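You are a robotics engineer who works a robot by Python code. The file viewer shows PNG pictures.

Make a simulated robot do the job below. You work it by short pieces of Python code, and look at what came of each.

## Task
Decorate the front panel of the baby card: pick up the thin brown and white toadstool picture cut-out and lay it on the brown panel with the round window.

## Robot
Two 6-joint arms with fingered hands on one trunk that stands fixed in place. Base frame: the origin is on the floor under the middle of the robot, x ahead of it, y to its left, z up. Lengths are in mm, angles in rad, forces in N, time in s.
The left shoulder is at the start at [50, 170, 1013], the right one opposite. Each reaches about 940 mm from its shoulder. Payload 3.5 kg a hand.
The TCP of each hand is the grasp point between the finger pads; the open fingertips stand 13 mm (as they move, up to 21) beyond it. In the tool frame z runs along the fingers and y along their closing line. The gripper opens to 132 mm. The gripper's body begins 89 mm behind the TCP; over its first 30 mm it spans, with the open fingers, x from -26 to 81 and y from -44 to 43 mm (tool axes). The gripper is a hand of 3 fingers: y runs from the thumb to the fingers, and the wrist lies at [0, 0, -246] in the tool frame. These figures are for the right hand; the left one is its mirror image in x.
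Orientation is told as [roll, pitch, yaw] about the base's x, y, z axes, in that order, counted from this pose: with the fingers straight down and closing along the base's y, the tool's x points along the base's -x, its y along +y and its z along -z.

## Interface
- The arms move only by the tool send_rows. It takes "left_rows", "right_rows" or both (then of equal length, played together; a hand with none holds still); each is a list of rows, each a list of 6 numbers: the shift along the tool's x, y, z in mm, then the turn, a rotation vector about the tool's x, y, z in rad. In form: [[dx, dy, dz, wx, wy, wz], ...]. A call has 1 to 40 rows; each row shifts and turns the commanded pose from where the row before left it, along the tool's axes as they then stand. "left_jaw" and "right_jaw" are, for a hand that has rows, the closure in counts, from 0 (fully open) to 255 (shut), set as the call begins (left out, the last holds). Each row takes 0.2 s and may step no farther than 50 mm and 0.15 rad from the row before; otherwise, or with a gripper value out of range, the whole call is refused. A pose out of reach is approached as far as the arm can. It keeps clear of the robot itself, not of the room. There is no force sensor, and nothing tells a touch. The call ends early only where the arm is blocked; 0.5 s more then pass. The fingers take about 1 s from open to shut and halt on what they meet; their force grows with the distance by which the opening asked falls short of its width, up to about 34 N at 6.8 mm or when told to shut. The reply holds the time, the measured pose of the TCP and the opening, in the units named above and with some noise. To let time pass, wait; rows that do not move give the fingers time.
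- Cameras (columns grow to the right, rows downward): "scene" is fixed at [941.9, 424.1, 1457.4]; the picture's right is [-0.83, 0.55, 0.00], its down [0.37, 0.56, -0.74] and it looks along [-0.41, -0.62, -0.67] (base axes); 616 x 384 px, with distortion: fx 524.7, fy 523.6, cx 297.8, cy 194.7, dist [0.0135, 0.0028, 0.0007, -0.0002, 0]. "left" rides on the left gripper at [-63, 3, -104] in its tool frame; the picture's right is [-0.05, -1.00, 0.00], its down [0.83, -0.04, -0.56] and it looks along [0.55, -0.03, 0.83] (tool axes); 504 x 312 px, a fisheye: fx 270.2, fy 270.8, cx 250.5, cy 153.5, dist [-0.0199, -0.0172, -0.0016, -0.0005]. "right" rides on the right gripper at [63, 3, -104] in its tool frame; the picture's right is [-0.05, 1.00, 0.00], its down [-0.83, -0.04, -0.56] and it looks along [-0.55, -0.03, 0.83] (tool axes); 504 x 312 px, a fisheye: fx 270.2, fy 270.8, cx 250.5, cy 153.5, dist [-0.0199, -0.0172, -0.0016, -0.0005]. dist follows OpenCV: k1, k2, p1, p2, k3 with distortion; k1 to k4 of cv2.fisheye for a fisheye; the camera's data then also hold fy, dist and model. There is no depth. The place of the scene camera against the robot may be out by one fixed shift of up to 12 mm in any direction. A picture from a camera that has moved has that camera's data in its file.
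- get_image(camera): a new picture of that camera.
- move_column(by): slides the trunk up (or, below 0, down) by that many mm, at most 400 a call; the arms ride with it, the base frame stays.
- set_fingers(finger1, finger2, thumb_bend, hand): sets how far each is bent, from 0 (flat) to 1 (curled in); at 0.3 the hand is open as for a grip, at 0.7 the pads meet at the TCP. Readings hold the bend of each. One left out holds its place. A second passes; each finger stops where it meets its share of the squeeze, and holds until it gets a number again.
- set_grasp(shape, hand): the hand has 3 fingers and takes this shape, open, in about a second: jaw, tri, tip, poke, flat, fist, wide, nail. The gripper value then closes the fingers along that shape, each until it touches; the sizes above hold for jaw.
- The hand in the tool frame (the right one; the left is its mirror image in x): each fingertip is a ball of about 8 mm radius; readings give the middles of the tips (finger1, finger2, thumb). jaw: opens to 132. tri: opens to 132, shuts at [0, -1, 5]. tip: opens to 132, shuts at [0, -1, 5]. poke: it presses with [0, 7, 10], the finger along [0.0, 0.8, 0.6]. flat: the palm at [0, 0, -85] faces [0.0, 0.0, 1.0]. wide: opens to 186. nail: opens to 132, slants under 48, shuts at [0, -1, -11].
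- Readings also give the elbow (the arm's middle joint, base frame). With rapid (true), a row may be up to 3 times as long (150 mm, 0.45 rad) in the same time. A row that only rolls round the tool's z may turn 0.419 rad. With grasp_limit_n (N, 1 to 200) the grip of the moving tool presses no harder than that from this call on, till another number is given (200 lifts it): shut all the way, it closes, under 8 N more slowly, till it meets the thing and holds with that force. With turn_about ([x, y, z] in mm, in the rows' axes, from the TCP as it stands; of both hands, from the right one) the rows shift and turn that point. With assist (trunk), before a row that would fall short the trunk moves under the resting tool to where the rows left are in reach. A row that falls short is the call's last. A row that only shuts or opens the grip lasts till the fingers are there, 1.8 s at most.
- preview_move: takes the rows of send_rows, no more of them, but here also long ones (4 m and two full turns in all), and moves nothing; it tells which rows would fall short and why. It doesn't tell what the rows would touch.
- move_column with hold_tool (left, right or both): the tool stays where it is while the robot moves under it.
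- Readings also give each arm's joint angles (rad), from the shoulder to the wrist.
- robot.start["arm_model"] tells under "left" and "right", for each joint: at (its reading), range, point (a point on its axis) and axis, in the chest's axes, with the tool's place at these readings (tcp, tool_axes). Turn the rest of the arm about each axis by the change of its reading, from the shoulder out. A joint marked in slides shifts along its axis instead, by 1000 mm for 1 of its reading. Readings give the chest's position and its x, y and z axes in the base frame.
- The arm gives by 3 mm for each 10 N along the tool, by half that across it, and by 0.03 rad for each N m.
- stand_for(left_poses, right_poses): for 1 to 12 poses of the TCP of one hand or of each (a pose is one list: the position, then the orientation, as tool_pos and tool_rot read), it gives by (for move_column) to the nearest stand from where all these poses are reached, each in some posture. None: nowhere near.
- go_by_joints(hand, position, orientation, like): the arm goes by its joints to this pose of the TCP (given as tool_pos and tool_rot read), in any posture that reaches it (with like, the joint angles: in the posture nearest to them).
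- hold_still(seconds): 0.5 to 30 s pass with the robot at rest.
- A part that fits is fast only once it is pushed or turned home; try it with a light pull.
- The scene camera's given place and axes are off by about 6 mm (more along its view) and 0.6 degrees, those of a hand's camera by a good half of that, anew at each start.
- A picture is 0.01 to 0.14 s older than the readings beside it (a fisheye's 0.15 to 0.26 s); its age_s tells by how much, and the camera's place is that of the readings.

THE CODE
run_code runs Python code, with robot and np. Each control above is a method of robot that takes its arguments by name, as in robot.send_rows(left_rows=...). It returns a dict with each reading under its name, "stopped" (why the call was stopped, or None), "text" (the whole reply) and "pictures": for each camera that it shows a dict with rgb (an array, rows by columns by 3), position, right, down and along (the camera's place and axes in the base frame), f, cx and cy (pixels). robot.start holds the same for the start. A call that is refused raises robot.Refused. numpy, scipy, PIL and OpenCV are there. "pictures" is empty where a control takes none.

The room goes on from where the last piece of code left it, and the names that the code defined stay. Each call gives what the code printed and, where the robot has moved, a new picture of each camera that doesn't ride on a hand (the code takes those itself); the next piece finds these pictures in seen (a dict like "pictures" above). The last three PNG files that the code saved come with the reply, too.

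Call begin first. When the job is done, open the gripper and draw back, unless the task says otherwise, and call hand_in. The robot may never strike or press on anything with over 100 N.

Request:
begin()

```text
The code runs in /workdir/runs/start0.
time: 0.0
left_tool_pos: [581.8, 234.7, 994.6]
left_tool_rot: [0.002, 0.001, 0.002]
left_grip_width: 132.0
left_shape: jaw
left_bend: [0.3, 0.3, 0.3]
left_fingertips: [[-11.9, 74.2, 5.1], [12.4, 74.7, 4.8], [-0.6, -74.6, 4.0]]
left_joint angles: [0.12, 1.974, 0.0, 0.162, -0.002, -1.974, 1.45]
left_elbow: [489.7, 223.3, 1203.7]
right_tool_pos: [509.9, -336.0, 998.0]
right_tool_rot: [-0.002, -0.005, -0.001]
right_grip_width: 131.9
right_shape: jaw
right_bend: [0.3, 0.3, 0.3]
right_fingertips: [[12.2, 74.2, 4.9], [-12.2, 74.7, 4.8], [0.3, -74.8, 4.3]]
right_joint angles: [0.347, 2.014, 0.0, 0.12, 0.0, -2.011, -1.918]
right_elbow: [422.9, -306.4, 1202.9]
trunk travel left (down, up): [-498.0, 212.0]
chest position: [1.5, 0.3, 1012.8]
chest axes: [[1.0, -0.0002, -0.0001], [0.0002, 1.0, 0.0001], [0.0001, -0.0001, 1.0]]
at 0 s; pictures: scene
```

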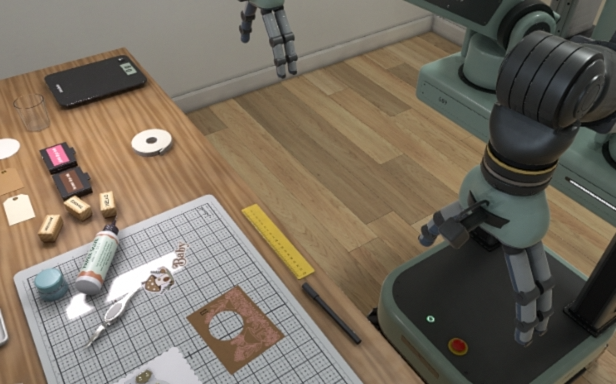

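```python
from PIL import Image
import cv2
print(robot.start.keys())
print(robot.start['text'] if 'text' in robot.start else '')
print(robot.start['arm_model'])
def save(p,name,s=2):
    im=Image.fromarray(np.array(p['rgb']).astype(np.uint8))
    im=im.resize((im.width*s,im.height*s),Image.LANCZOS); im.save(name)
P={}
for c in ['scene','left','right']:
    r=robot.get_image(camera=c)
    P[c]=r['pictures'][c]
    print({k:v for k,v in P[c].items() if k!='rgb'})
    save(P[c],c+'.png',3 if c=='scene' else 2)
```

```text
dict_keys(['stopped', 'text', 'time', 'left_tool_pos', 'left_tool_rot', 'left_grip_width', 'left_shape', 'left_bend', 'left_fingertips', 'left_joint angles', 'left_elbow', 'right_tool_pos', 'right_tool_rot', 'right_grip_width', 'right_shape', 'right_bend', 'right_fingertips', 'right_joint angles', 'right_elbow', 'trunk travel left (down, up)', 'chest position', 'chest axes', 'pictures', 'arm_model'])
time: 0.0
left_tool_pos: [581.8, 234.7, 994.6]
left_tool_rot: [0.002, 0.001, 0.002]
left_grip_width: 132.0
left_shape: jaw
left_bend: [0.3, 0.3, 0.3]
left_fingertips: [[-11.9, 74.2, 5.1], [12.4, 74.7, 4.8], [-0.6, -74.6, 4.0]]
left_joint angles: [0.12, 1.974, 0.0, 0.162, -0.002, -1.974, 1.45]
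left_elbow: [489.7, 223.3, 1203.7]
right_tool_pos: [509.9, -336.0, 998.0]
right_tool_rot: [-0.002, -0.005, -0.001]
right_grip_width: 131.9
right_shape: jaw
right_bend: [0.3, 0.3, 0.3]
right_fingertips: [[12.2, 74.2, 4.9], [-12.2, 74.7, 4.8], [0.3, -74.8, 4.3]]
right_joint angles: [0.347, 2.014, 0.0, 0.12, 0.0, -2.011, -1.918]
right_elbow: [422.9, -306.4, 1202.9]
trunk travel left (down, up): [-498.0, 212.0]
chest position: [1.5, 0.3, 1012.8]
chest axes: [[1.0, -0.0002, -0.0001], [0.0002, 1.0, 0.0001], [0.0001, -0.0001, 1.0]]
{'left': {'at': [0.12025, 1.97362, 0.0, 0.16249, -0.00105, -1.97362, 1.44985], 'range': [[-1.8675, 1.8675], [0.66323, 2.40855], [0.0, 0.0], [0.0, 0.27925], [-2.86234, 2.86234], [-2.00713, 2.00713], [-3.00197, 3.00197]], 'point': [[49.9, 170.1, -129.3], [49.9, 170.1, 0.7], [323.9, 203.2, 118.3], [490.5, 223.4, 189.9], [490.5, 223.4, 189.9], [581.8, 234.4, 229.1], [581.8, 234.5, 164.1]], 'axis': [[-0.0001, 0.0001, 1.0], [0.12, -0.9928, 0.0001], [0.0, 0.0, 0.0], [0.9133, 0.1104, 0.3921], [-0.9133, -0.1104, -0.3921], [0.1204, -0.9927, -0.0008], [-0.0001, -0.0009, 1.0]], 'slides': [False, False, False, True, False, False, False], 'tcp': [581.8, 234.6, -17.3], 'tool_axes': [[-1.0, 0.0003, -0.0001], [0.0003, 1.0, 0.0009], [0.0001, 0.0009, -1.0]]}, 'right': {'at': [0.34802, 2.01428, 0.0, 0.11973, 0.0, -2.0101, -1.91847], 'range': [[-1.8675, 1.8675], [0.66323, 2.40855], [0.0, 0.0], [0.0, 0.27925], [-2.86234, 2.86234], [-2.00713, 2.00713], [-3.00197, 3.00197]], 'point': [[49.9, -169.9, -129.3], [49.9, -169.9, 0.7], [304.6, -262.3, 129.5], [423.2, -305.3, 189.4], [423.2, -305.3, 189.4], [508.1, -336.1, 232.4], [508.4, -336.2, 167.4]], 'axis': [[0.0001, -0.0001, -1.0], [-0.341, -0.9401, 0.0001], [0.0, 0.0, 0.0], [0.8491, -0.3079, 0.4292], [0.8491, -0.3079, 0.4292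], [-0.341, -0.9401, 0.0001], [0.004, -0.0016, -1.0]], 'slides': [False, False, False, True, False, False, False], 'tcp': [509.1, -336.5, -14.0], 'tool_axes': [[-1.0, 0.0003, -0.004], [0.0003, 1.0, -0.0016], [0.004, -0.0016, -1.0]]}}
{'position': array([ 941.9,  424.1, 1457.4]), 'right': array([-0.8331,  0.5532,  0.    ]), 'down': array([ 0.371 ,  0.5587, -0.7418]), 'along': array([-0.4103, -0.618 , -0.6706]), 'f': 524.7, 'cx': 297.8, 'cy': 194.7, 'fy': 523.6, 'dist': array([ 0.0135,  0.0028,  0.0007, -0.0002,  0.    ]), 'model': 'radial', 'age_s': 0.105}
{'position': array([ 645.7,  237.9, 1097.5]), 'right': array([ 0.0517, -0.9987, -0.0022]), 'down': array([-0.8306, -0.0442,  0.5551]), 'along': array([-0.5545, -0.0269, -0.8318]), 'f': 270.2, 'cx': 250.5, 'cy': 153.5, 'fy': 270.8, 'dist': array([-0.0199, -0.0172, -0.0016, -0.0005]), 'model': 'fisheye', 'age_s': 0.194}
{'position': array([ 444. , -333.5, 1101.5]), 'right': array([ 0.0524,  0.9986, -0.0025]), 'down': array([ 0.8287, -0.0421,  0.5582]), 'along': array([ 0.5573, -0.0313, -0.8297]), 'f': 270.2, 'cx': 250.5, 'cy': 153.5, 'fy': 270.8, 'dist': array([-0.0199, -0.0172, -0.0016, -0.0005]), 'model': 'fisheye', 'age_s': 0.223}
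at 0 s; pictures: scene.png, left.png, right.png
```

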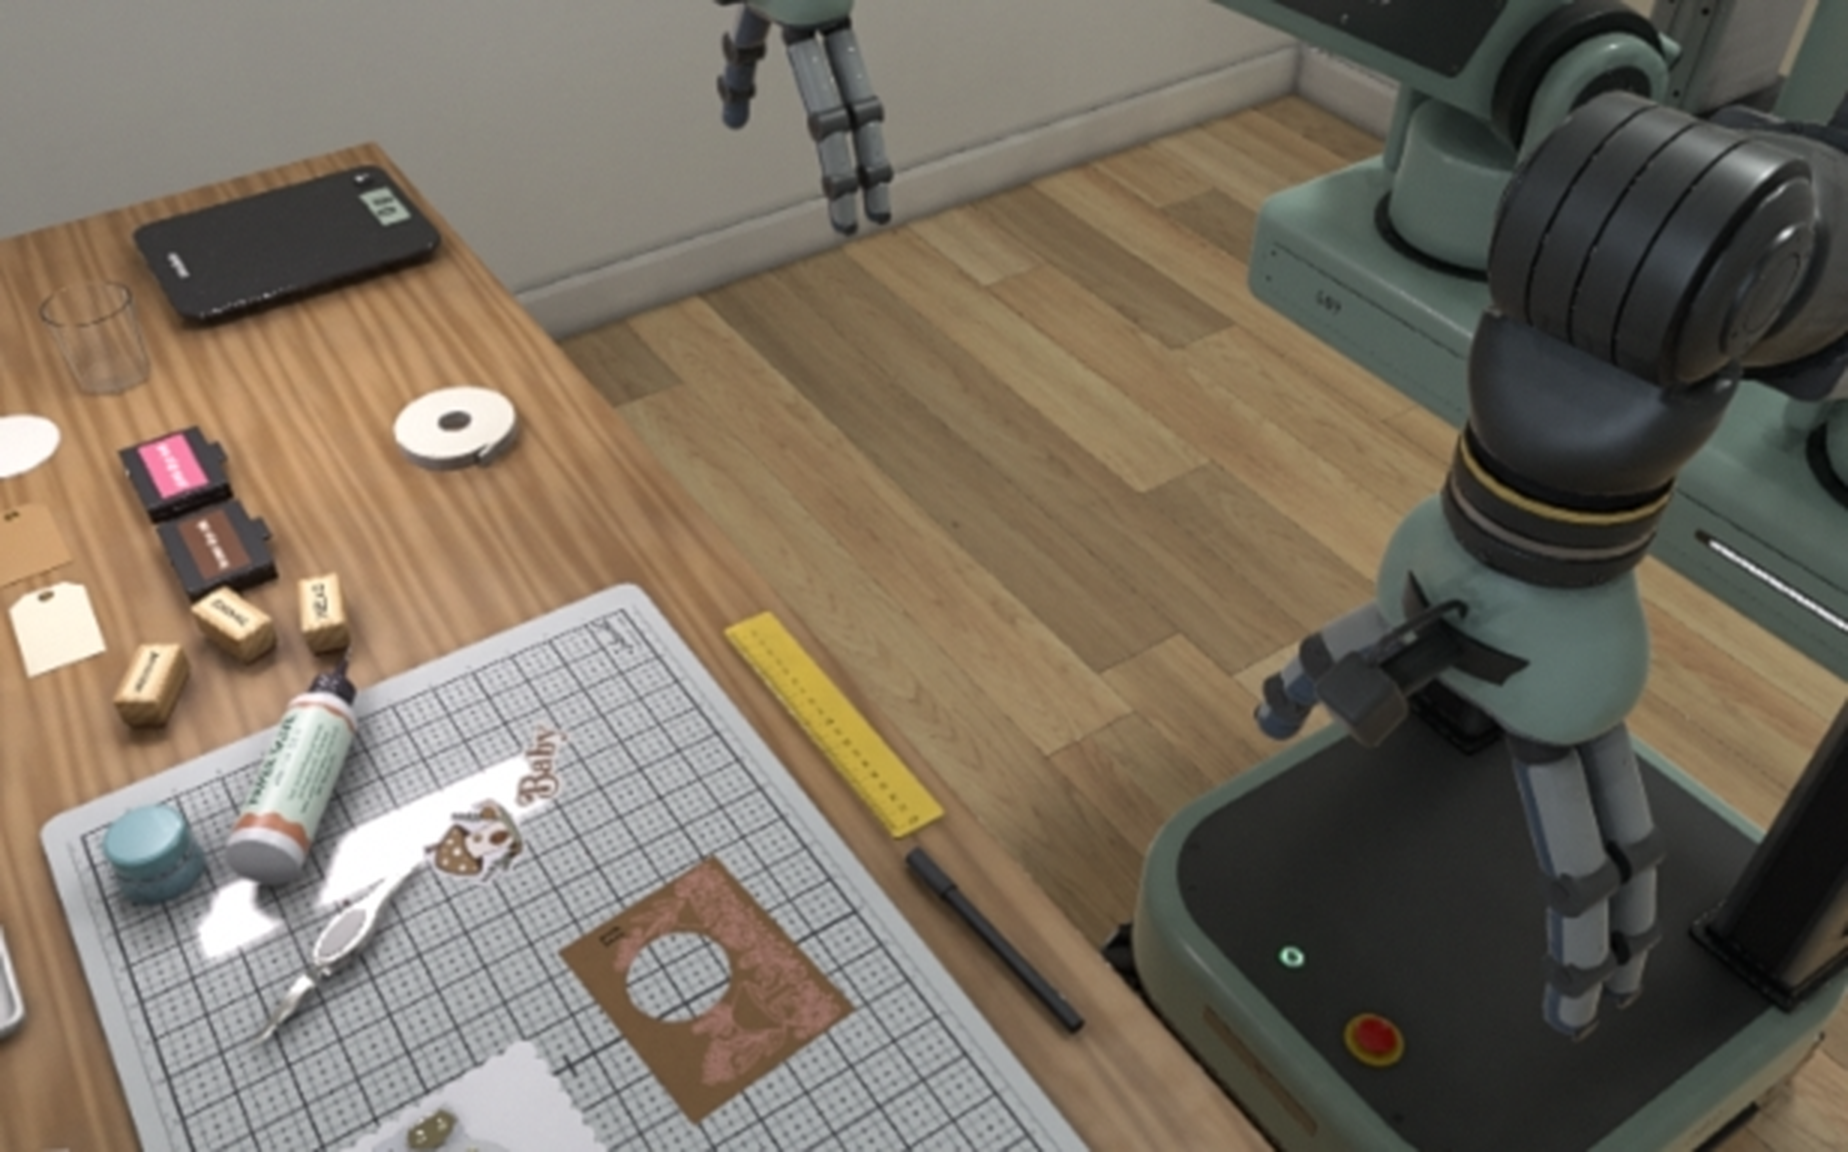

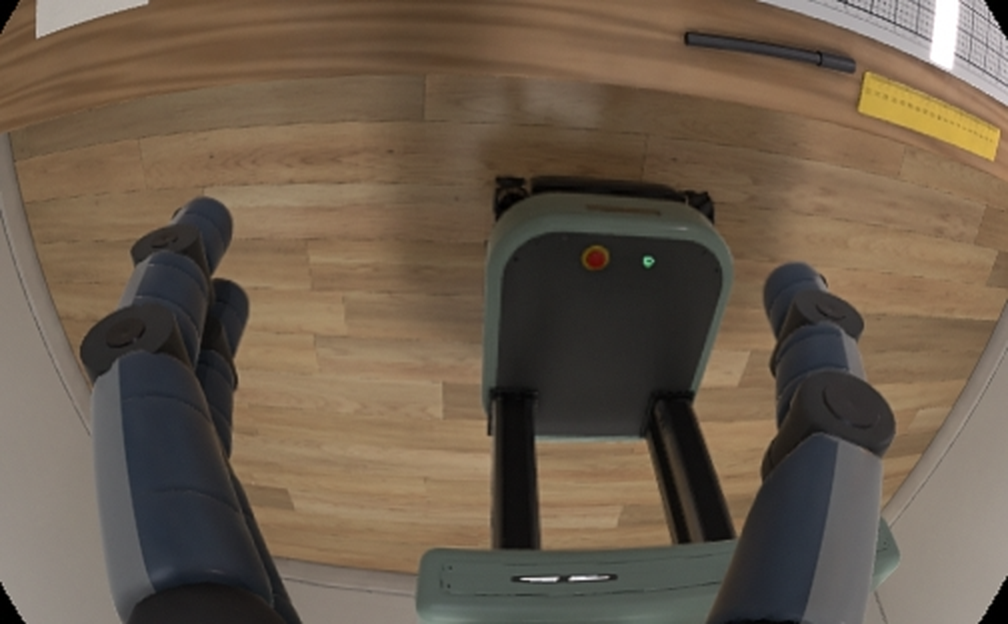

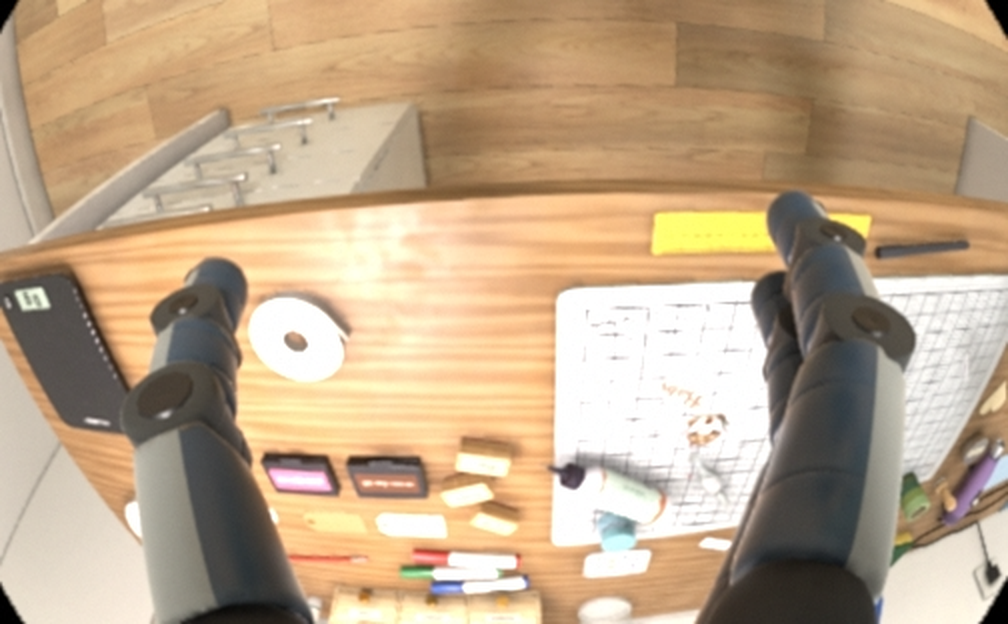

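```python
from scipy.spatial.transform import Rotation as Rot
def K(p): return np.array([[p['f'],0,p['cx']],[0,p['fy'],p['cy']],[0,0,1.]])
def RC(p): return np.array([p['right'],p['down'],p['along']]).T
def ray(p,u,v):
    pt=np.array([[[u,v]]],float)
    if p['model']=='fisheye': n=cv2.fisheye.undistortPoints(pt,K(p),np.array(p['dist'],float))[0,0]
    else: n=cv2.undistortPoints(pt,K(p),np.array(p['dist'],float))[0,0]
    d=RC(p)@np.array([n[0],n[1],1]); return np.array(p['position'],float),d/np.linalg.norm(d)
def onz(p,u,v,z):
    o,d=ray(p,u,v); return o+d*(z-o[2])/d[2]
def proj(p,X):
    X=np.atleast_2d(np.array(X,float)); c=(X-p['position'])@RC(p)
    if p['model']=='fisheye':
        r=np.hypot(c[:,0],c[:,1]); th=np.arctan2(r,c[:,2]); k=p['dist']
        td=th*(1+k[0]*th**2+k[1]*th**4+k[2]*th**6+k[3]*th**8)
        s=td/np.maximum(r,1e-9)
        return np.c_[p['f']*c[:,0]*s+p['cx'],p['fy']*c[:,1]*s+p['cy']]
    return cv2.projectPoints(c.reshape(-1,1,3),np.zeros(3),np.zeros(3),K(p),np.array(p['dist'],float))[0][:,0]
def tri(obs):
    A=np.zeros((3,3));b=np.zeros(3);R=[]
    for p,u,v in obs:
        o,d=ray(p,u,v);M=np.eye(3)-np.outer(d,d);A+=M;b+=M@o;R.append((o,M))
    X=np.linalg.solve(A,b)
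    return X,[round(float(np.linalg.norm(M@(X-o))),1) for o,M in R]
def ortho(p,x0,x1,y0,y1,z,s=4,name=None,grid=0):
    # top view: up=+x, left=+y
    xs=np.arange(x1,x0,-1/s);ys=np.arange(y1,y0,-1/s)
    Y,X=np.meshgrid(ys,xs)
    uv=proj(p,np.c_[X.ravel(),Y.ravel(),np.full(X.size,z)]).astype(np.float32)
    im=cv2.remap(np.array(p['rgb']).astype(np.uint8),uv[:,0].reshape(X.shape),uv[:,1].reshape(X.shape),cv2.INTER_CUBIC)
    if grid:
        for x in np.arange(np.ceil(x0/grid)*grid,x1,grid):
            r=int((x1-x)*s);cv2.line(im,(0,r),(12,r),(255,0,0),1);cv2.putText(im,str(int(x)),(14,r+4),0,0.4,(255,0,0),1)
        for y in np.arange(np.ceil(y0/grid)*grid,y1,grid):
            c=int((y1-y)*s);cv2.line(im,(c,0),(c,12),(255,0,0),1);cv2.putText(im,str(int(y)),(c-10,24),0,0.4,(255,0,0),1)
    if name: Image.fromarray(im).save(name)
    return im
S,L,R_=P['scene'],P['left'],P['right']
print('tape',tri([(S,454/3,421/3),(R_,295/2,341/2)]))
print('ruler c',tri([(S,768/3,612/3),(R_,655/2,213/2),(L,996/2,161/2)]))
print('ruler c',tri([(S,725/3,630/3),(R_,652/2,254/2)]))
print('ruler c',tri([(S,943/3,814/3),(R_,870/2,215/2),(L,858/2,110/2)]))
print('pen',tri([(S,1077/3,1026/3),(R_,968/2,244/2),(L,686/2,38/2)]))
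print('toad',tri([(S,478/3,845/3),(R_,706/2,429/2)]))
```

```text
tape (array([ 692.33545662, -518.42068677,  776.76629843]), [6.2, 6.2])
ruler c (array([ 602.48230895, -234.09379341,  759.18976265]), [6.3, 2.9, 6.9])
ruler c (array([ 630.62166636, -235.35136098,  765.28190963]), [1.5, 1.5])
ruler c (array([602.15976753, -35.57950614, 755.8273847 ]), [6.8, 2.1, 7.2])
pen (array([625.11004914, 115.92798801, 760.26107857]), [6.2, 2.5, 6.6])
toad (array([ 826.47333907, -157.78955127,  764.53509067]), [4.2, 4.2])
at 0 s; pictures: none, as the robot has not moved
```

```python
ortho(S,580,1000,-320,160,762,s=2.5,name='o.png',grid=50)
im=Image.fromarray(np.array(S['rgb']).astype(np.uint8)).crop((110,230,310,384)).resize((1400,1078),Image.LANCZOS);im.save('c.png')
print(robot.stand_for(right_poses=[[826,-158,765,0,0,0],[700,0,765,0,0,0],[826,-158,900,0,0,0]]))
print(robot.stand_for(left_poses=[[826,-158,765,0,0,0],[700,0,765,0,0,0],[826,-158,900,0,0,0]]))
```

```text
{'stopped': None, 'text': 'by: None', 'by': None, 'pictures': {}}
{'stopped': None, 'text': 'by: None', 'by': None, 'pictures': {}}
at 0 s; pictures: scene, o.png, c.png
```

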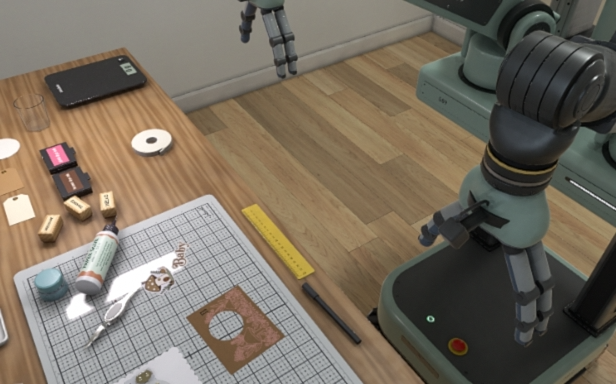

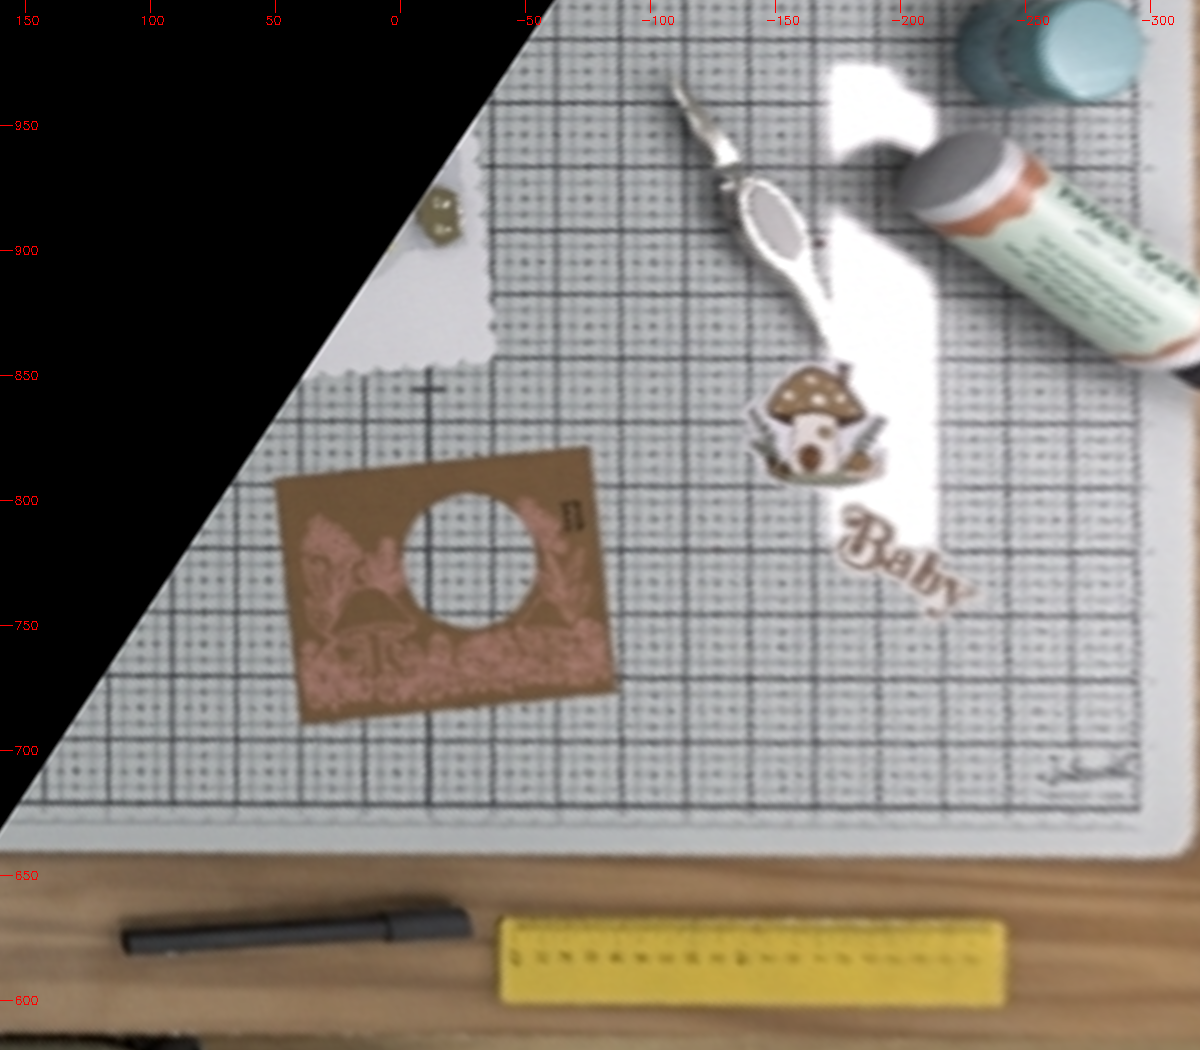

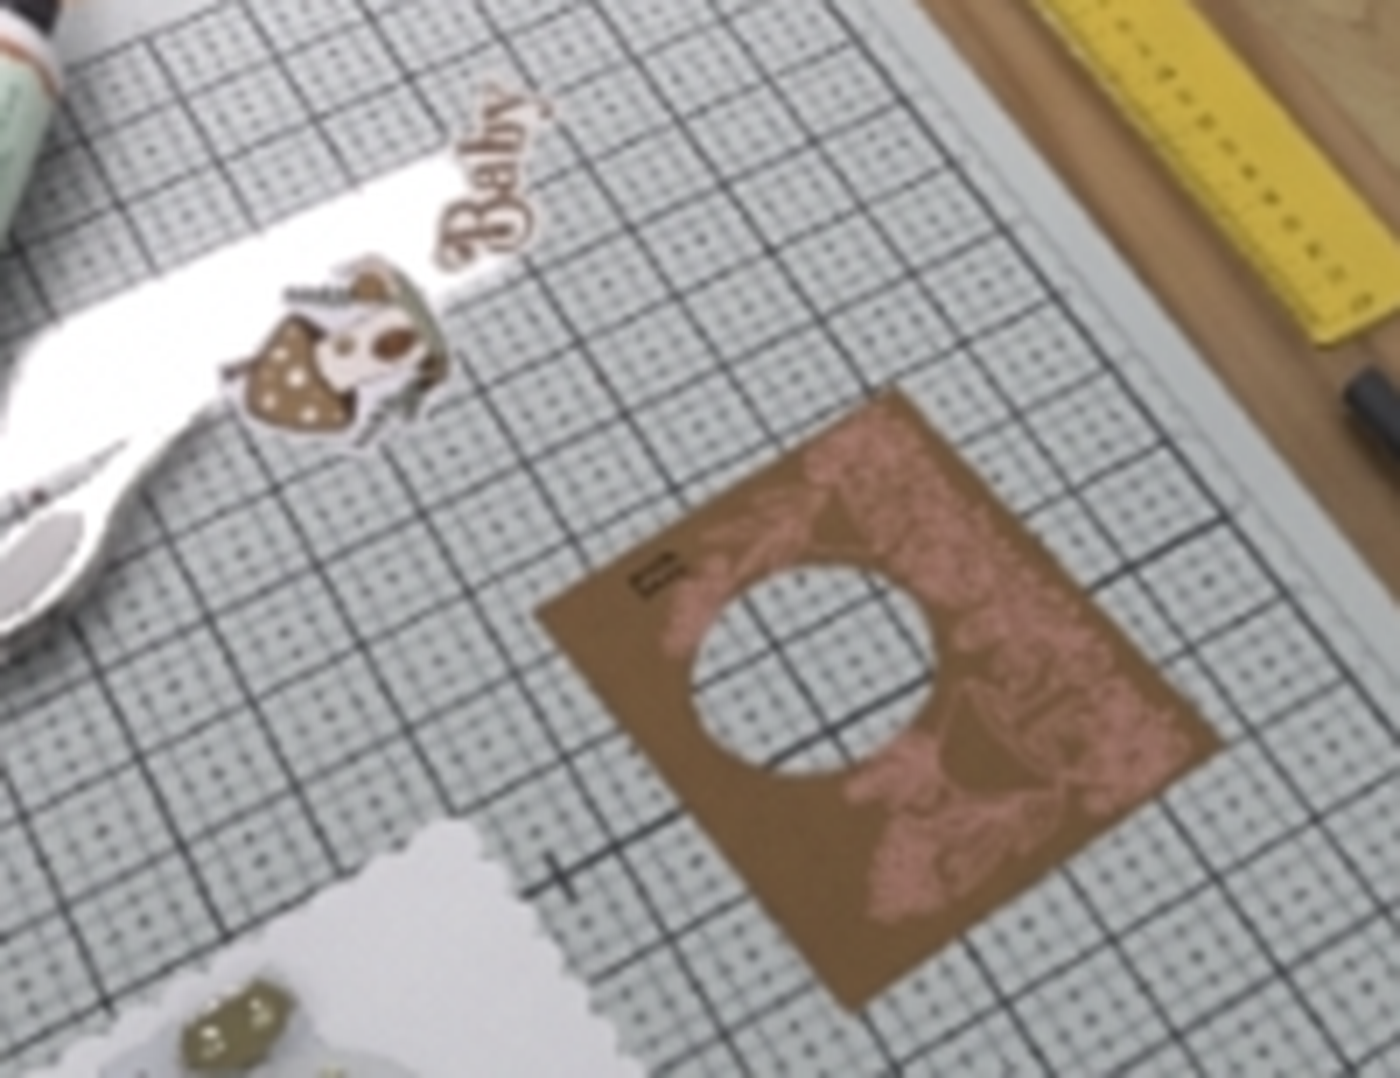

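```python
R0=np.diag([-1.,1,-1])
def Rrpy(rpy): return Rot.from_euler('xyz',rpy).as_matrix()@R0
def rpyR(R): return Rot.from_matrix(R@R0).as_euler('xyz')
last=robot.start
def show(r,h='right'):
    print('t',r.get('time'),'stop',r['stopped'],'pos',r[h+'_tool_pos'],'rot',r[h+'_tool_rot'],'w',r[h+'_grip_width'],'bend',r[h+'_bend'],'tips',r[h+'_fingertips'])
for sh in ['tip','nail']:
    r=robot.set_grasp(shape=sh,hand='right');print(sh);show(r)
    for j in ([100,160,255] if sh=='tip' else [80,120,140,150,160,170,180,200,220,255]):
        r=robot.send_rows(right_rows=[[0]*6]*2,right_jaw=j);print(j,end=' ');print(r['right_grip_width'],r['right_bend'],r['right_fingertips'])
        if sh=='nail' and j in(160,255):
            save(robot.get_image(camera='right')['pictures']['right'],f'n{j}.png')
print(r['text'])
```

```text
tip
t 0.9 stop None pos [510.1, -336.0, 998.2] rot [-0.002, -0.005, -0.001] w 131.9 bend [0.3, 0.3, 0.3] tips [[12.2, 74.2, 4.9], [-12.2, 74.7, 4.8], [0.3, -74.8, 4.3]]
100 79.8 [0.46, 0.46, 0.46] [[12.0, 48.1, 5.2], [-11.8, 47.9, 5.1], [-0.9, -49.0, 4.0]]
160 48.8 [0.55, 0.55, 0.55] [[12.1, 32.5, 5.2], [-12.4, 32.2, 4.2], [0.3, -32.7, 3.7]]
255 0.0 [0.74, 0.74, 0.74] [[11.1, -0.9, 1.7], [-11.6, -0.9, 1.8], [-0.3, 2.2, -1.9]]
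nail
t 8.1 stop None pos [510.1, -336.0, 998.2] rot [-0.002, -0.005, -0.001] w 122.1 bend [0.36, 0.36, 0.33] tips [[12.0, 64.2, 9.7], [-11.8, 64.3, 8.8], [-0.1, -68.5, 7.3]]
80 88.1 [0.42, 0.42, 0.44] [[12.2, 53.0, 5.0], [-11.9, 52.8, 4.1], [0.0, -55.3, 3.8]]
120 69.8 [0.5, 0.5, 0.47] [[12.5, 42.4, 4.2], [-11.5, 41.8, 4.0], [0.2, -44.0, 2.8]]
140 58.9 [0.55, 0.55, 0.42] [[12.2, 35.5, -3.4], [-12.4, 35.0, -3.8], [-0.4, -35.5, -4.1]]
150 54.1 [0.59, 0.59, 0.44] [[11.7, 29.8, -6.4], [-12.5, 30.1, -7.4], [-0.4, -29.6, -7.7]]
160 49.9 [0.59, 0.59, 0.42] [[11.7, 32.4, -10.0], [-11.4, 31.9, -10.6], [-0.1, -33.2, -10.9]]
170 41.1 [0.61, 0.61, 0.42] [[11.7, 28.8, -11.3], [-12.3, 30.0, -11.1], [-0.3, -31.4, -11.4]]
180 38.8 [0.63, 0.63, 0.46] [[11.6, 26.3, -11.1], [-12.1, 27.0, -10.0], [0.0, -29.1, -12.4]]
200 27.4 [0.67, 0.67, 0.5] [[11.1, 21.6, -11.3], [-12.2, 22.7, -11.0], [0.2, -22.1, -13.1]]
220 16.9 [0.71, 0.71, 0.54] [[11.6, 15.8, -11.2], [-12.2, 15.9, -11.7], [0.0, -17.6, -11.8]]
255 0.0 [0.79, 0.79, 0.9] [[11.6, 0.0, -12.7], [-11.9, 0.2, -13.2], [-0.4, -2.5, -16.2]]
time: 20.9
left_tool_pos: [581.9, 234.7, 994.9]
left_tool_rot: [0.002, 0.001, 0.002]
left_grip_width: 132.0
left_shape: jaw
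left_bend: [0.3, 0.3, 0.3]
left_fingertips: [[-11.9, 74.2, 5.1], [12.4, 74.7, 4.8], [-0.6, -74.6, 4.0]]
left_joint angles: [0.12, 1.974, 0.0, 0.162, -0.002, -1.974, 1.45]
left_elbow: [489.7, 223.3, 1203.7]
right_tool_pos: [510.1, -336.0, 998.2]
right_tool_rot: [-0.002, -0.005, -0.001]
right_grip_width: 0.0
right_shape: nail
right_bend: [0.79, 0.79, 0.9]
right_fingertips: [[11.6, 0.0, -12.7], [-11.9, 0.2, -13.2], [-0.4, -2.5, -16.2]]
right_joint angles: [0.347, 2.014, 0.0, 0.12, 0.0, -2.011, -1.918]
right_elbow: [423.5, -304.7, 1201.5]
right joints allow a turn about the tool's z of: [4.887, -1.047]
trunk travel left (down, up): [-498.0, 212.0]
chest position: [1.5, 0.3, 1012.8]
chest axes: [[1.0, 0.0, -0.0001], [0.0, 1.0, 0.0001], [0.0001, -0.0001, 1.0]]
at 22 s; pictures: scene, n160.png, n255.png
```

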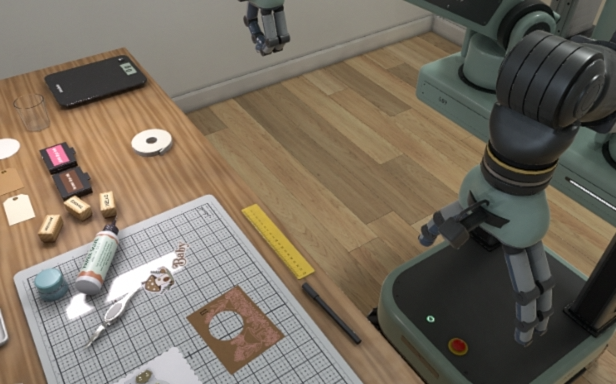

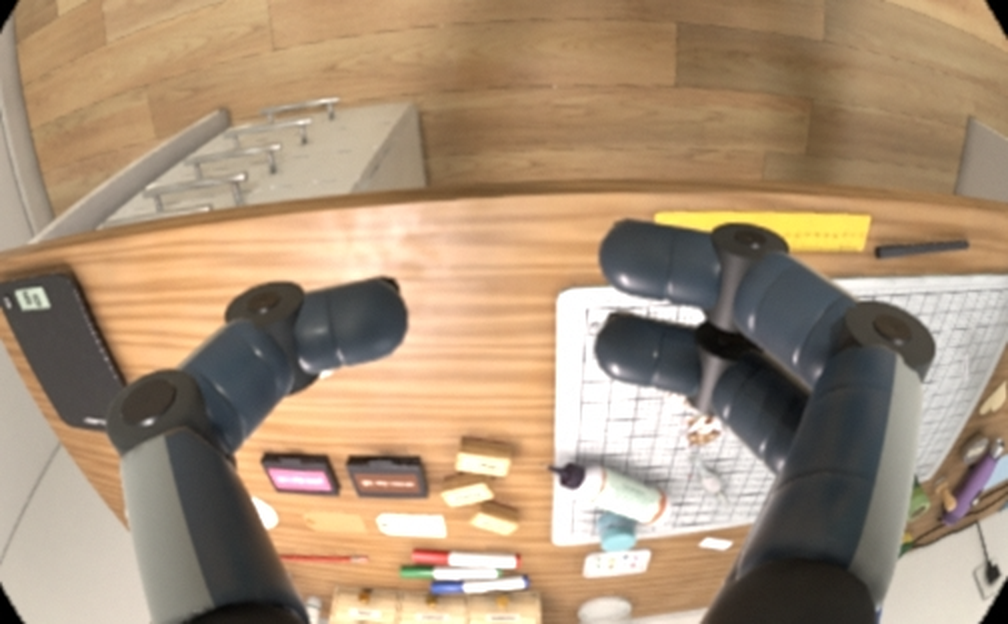

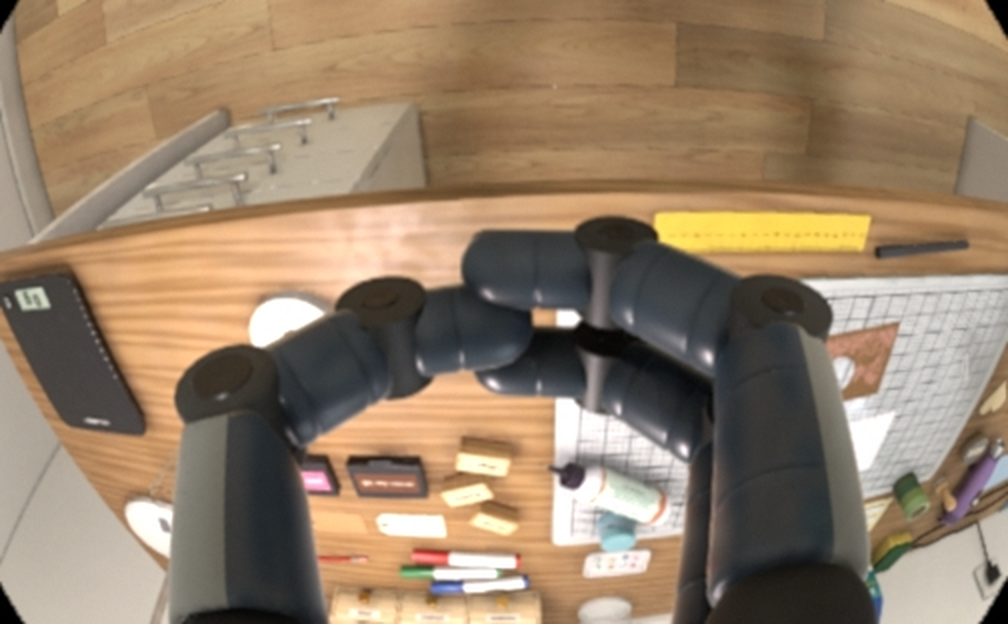

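```python
CMD={}
def sync(r,h):
    CMD[h]=(np.array(r[h+'_tool_pos'],float),Rrpy(r[h+'_tool_rot']))
def mkrows(p0,Ra,p1,Rb,step=30,astep=0.12,nmin=1):
    rv=Rot.from_matrix(Ra.T@Rb).as_rotvec()
    n=int(max(nmin,np.ceil(np.linalg.norm(p1-p0)/step),np.ceil(np.linalg.norm(rv)/astep)))
    rows=[];R=Ra.copy();d=(p1-p0)/n
    for i in range(n):
        rows.append(list(R.T@d)+list(rv/n));R=R@Rot.from_rotvec(rv/n).as_matrix()
    return [[float(x) for x in r] for r in rows]
def go(p,R=None,h='right',step=30,astep=0.12,jaw=None,nmin=1,quiet=False,**kw):
    global last
    p0,Ra=CMD[h];p=np.array(p,float)
    if R is None: R=Ra
    elif np.array(R).shape==(3,): R=Rrpy(R)
    rows=mkrows(p0,Ra,p,R,step,astep,nmin)
    for i in range(0,len(rows),40):
        a={h+'_rows':rows[i:i+40]}
        if jaw is not None:a[h+'_jaw']=jaw
        r=robot.send_rows(**a,**kw);last=r
        if r['stopped']: print('STOPPED',r['stopped']);sync(r,h);show(r,h);return r
    CMD[h]=(p,R)
    if not quiet: show(r,h)
    return r
def prev(p,R,h='right'):
    p0,Ra=CMD[h]
    if np.array(R).shape==(3,): R=Rrpy(R)
    return robot.preview_move(**{h+'_rows':mkrows(p0,Ra,np.array(p,float),R,50,0.15)})['text']
def pic(c='right',name=None,s=2):
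    p=robot.get_image(camera=c)['pictures'][c]
    if name: save(p,name,s)
    return p
r=robot.set_grasp(shape='jaw',hand='right');sync(r,'right');sync(r,'left');show(r)
print(prev([720,-170,900],[0,-0.1,0]))
print(prev([740,-170,840],[0,-0.1,0]))
print(prev([828,-168,765],[0,-0.35,0]))
print(prev([828,-168,765],[0,-0.3,0]))
```

```text
t 24.8 stop None pos [510.1, -336.0, 998.2] rot [-0.002, -0.005, -0.001] w 123.2 bend [0.32, 0.32, 0.33] tips [[12.1, 70.0, 6.1], [-12.1, 70.2, 6.2], [0.3, -71.3, 6.4]]
every row is in reach
right fingertips at the last pose, as now bent (base frame): [[707.0, -96.0, 894.0], [731.0, -96.0, 897.0], [720.0, -244.0, 895.0]]
every row is in reach
right fingertips at the last pose, as now bent (base frame): [[727.0, -96.0, 834.0], [751.0, -96.0, 837.0], [739.0, -244.0, 835.0]]
every row is in reach
right fingertips at the last pose, as now bent (base frame): [[817.0, -94.0, 757.0], [840.0, -94.0, 765.0], [829.0, -242.0, 761.0]]
right hand would fall short: row 9 (row 9: joint 3 at its end (1 is at the shoulder); short by 11.0 mm and 0.0 rad; no clear posture reaches the last pose from here; it does with the tool turned by [0.0, -0.262, 0.0] rad about the base axes; with assist the robot looks for a place from which the rows are in reach)
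right fingertips at the last pose, as now bent (base frame): [[817.0, -94.0, 757.0], [840.0, -94.0, 764.0], [828.0, -242.0, 761.0]]
at 25 s; pictures: scene
```

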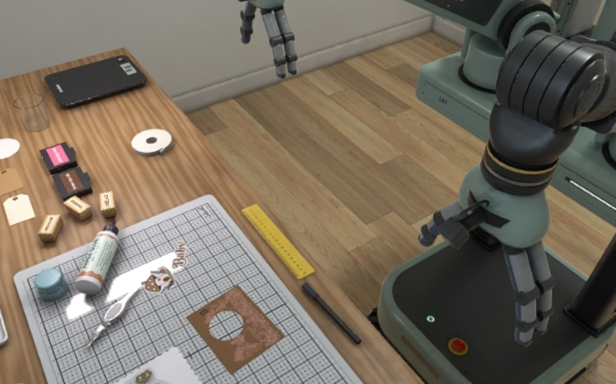

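```python
go([720,-170,900],[0,-0.1,0],jaw=0)
robot.hold_still(seconds=0.5)
A1=pic('right','a1.png')
go([770,-170,830],[0,-0.15,0])
robot.hold_still(seconds=0.5)
A2=pic('right','a2.png')
ortho(A2,730,930,-270,-70,762,s=5,name='o.png',grid=20)
```

```text
t 27.5 stop None pos [719.6, -169.7, 900.0] rot [-0.003, -0.094, -0.001] w 131.7 bend [0.29, 0.29, 0.3] tips [[12.1, 73.2, 5.2], [-11.8, 73.7, 5.4], [0.0, -74.9, 4.2]]
t 29.1 stop None pos [768.7, -170.7, 830.1] rot [0.002, -0.145, -0.001] w 131.7 bend [0.29, 0.29, 0.3] tips [[12.1, 73.2, 5.2], [-11.8, 73.7, 5.4], [0.0, -74.9, 4.2]]
at 30 s; pictures: scene, a1.png, a2.png, o.png
```

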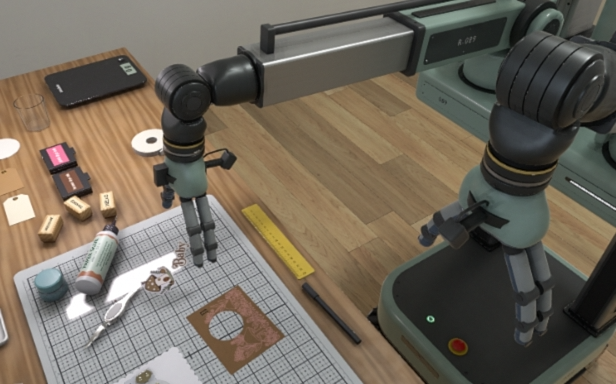

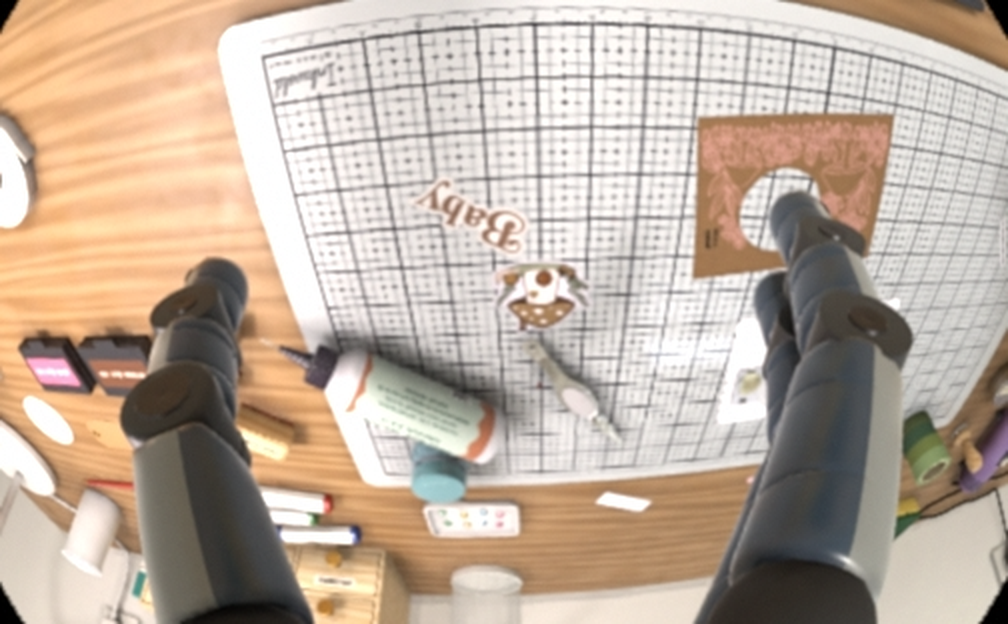

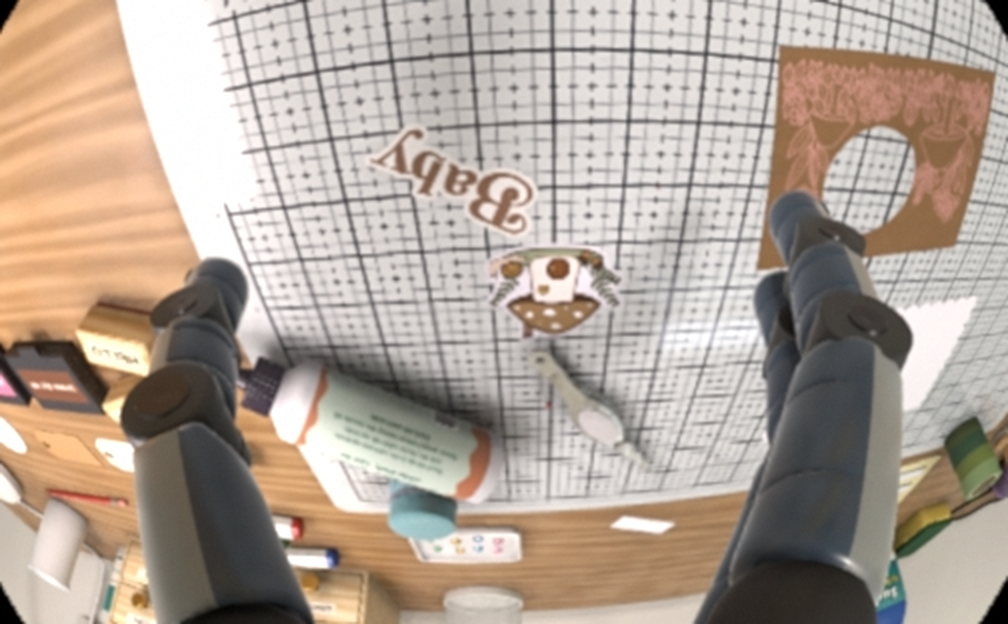

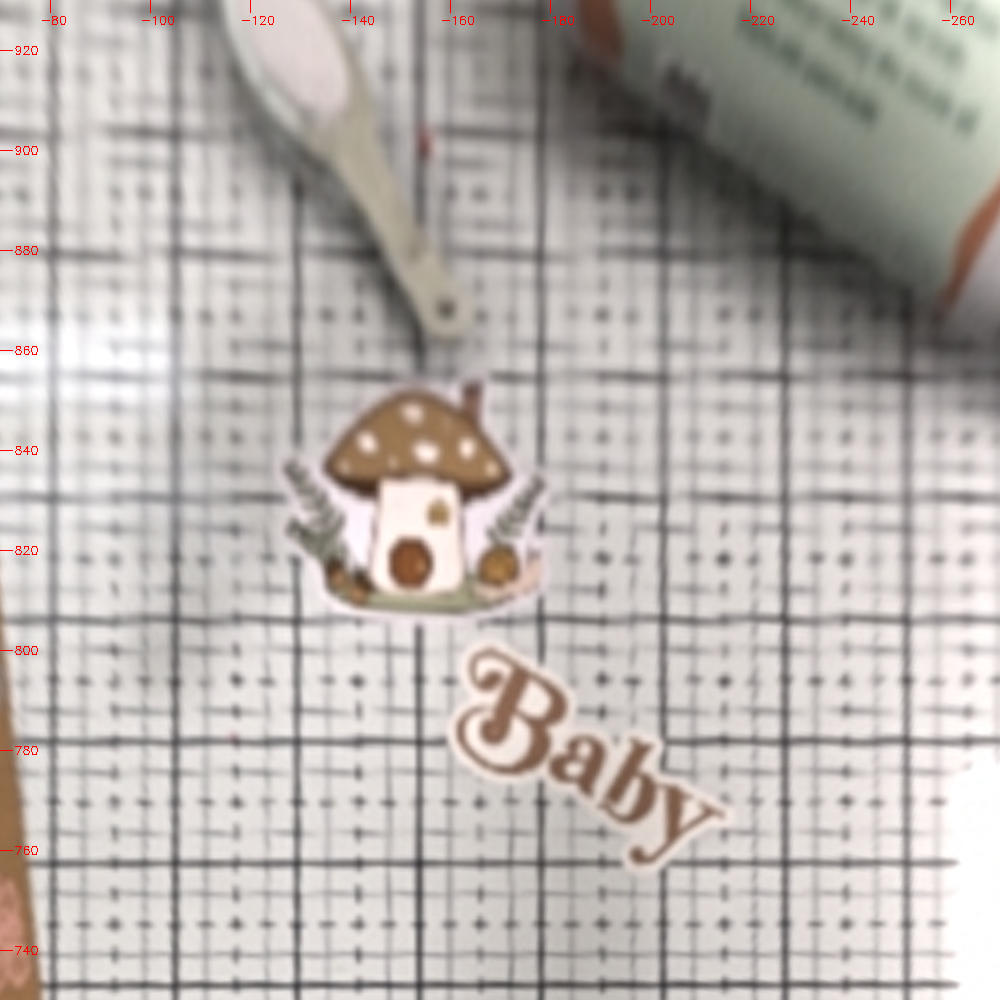

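```python
views=[A1,A2]
def snap(name=None,c='right'):
    r=robot.hold_still(seconds=0.6); p=pic(c,name); p['r']=r; return p
for pos,rpy in [([730,-120,840],[0,0,0.6]),([720,-60,860],[0,0,1.1]),([720,-100,850],[0,0,0]),([720,-120,850],[0,0,-0.6]),([700,-150,820],[0,0,0]),([750,-150,805],[0,-0.3,0])]:
    t=prev(pos,rpy)
    if 'every row' not in t: print(pos,rpy,t); continue
    go(pos,rpy); views.append(snap())
save(views[-1],'a.png',3)
save(views[3],'b.png',2)
```

```text
t 31.3 stop None pos [728.2, -121.3, 839.4] rot [0.003, 0.003, 0.6] w 131.7 bend [0.29, 0.29, 0.3] tips [[12.1, 73.2, 5.2], [-11.8, 73.7, 5.4], [0.0, -74.9, 4.2]]
t 33.4 stop None pos [716.3, -60.0, 859.8] rot [0.004, 0.005, 1.102] w 131.7 bend [0.29, 0.29, 0.3] tips [[12.1, 73.2, 5.2], [-11.8, 73.7, 5.4], [0.0, -74.9, 4.2]]
t 36.4 stop None pos [717.9, -99.6, 850.4] rot [0.001, 0.005, 0.002] w 131.7 bend [0.29, 0.29, 0.3] tips [[12.1, 73.2, 5.2], [-11.8, 73.7, 5.4], [0.0, -74.9, 4.2]]
t 38.4 stop None pos [718.3, -121.0, 849.7] rot [-0.001, 0.007, -0.602] w 131.7 bend [0.29, 0.29, 0.3] tips [[12.1, 73.2, 5.2], [-11.8, 73.7, 5.4], [0.0, -74.9, 4.2]]
t 40.6 stop None pos [698.1, -150.7, 820.1] rot [-0.001, 0.004, 0.004] w 131.7 bend [0.29, 0.29, 0.3] tips [[12.1, 73.2, 5.2], [-11.8, 73.7, 5.4], [0.0, -74.9, 4.2]]
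t 42.3 stop None pos [748.6, -148.8, 804.1] rot [0.006, -0.297, 0.001] w 131.7 bend [0.29, 0.29, 0.3] tips [[12.1, 73.2, 5.2], [-11.8, 73.7, 5.4], [0.0, -74.9, 4.2]]
at 43 s; pictures: scene, a.png, b.png
```

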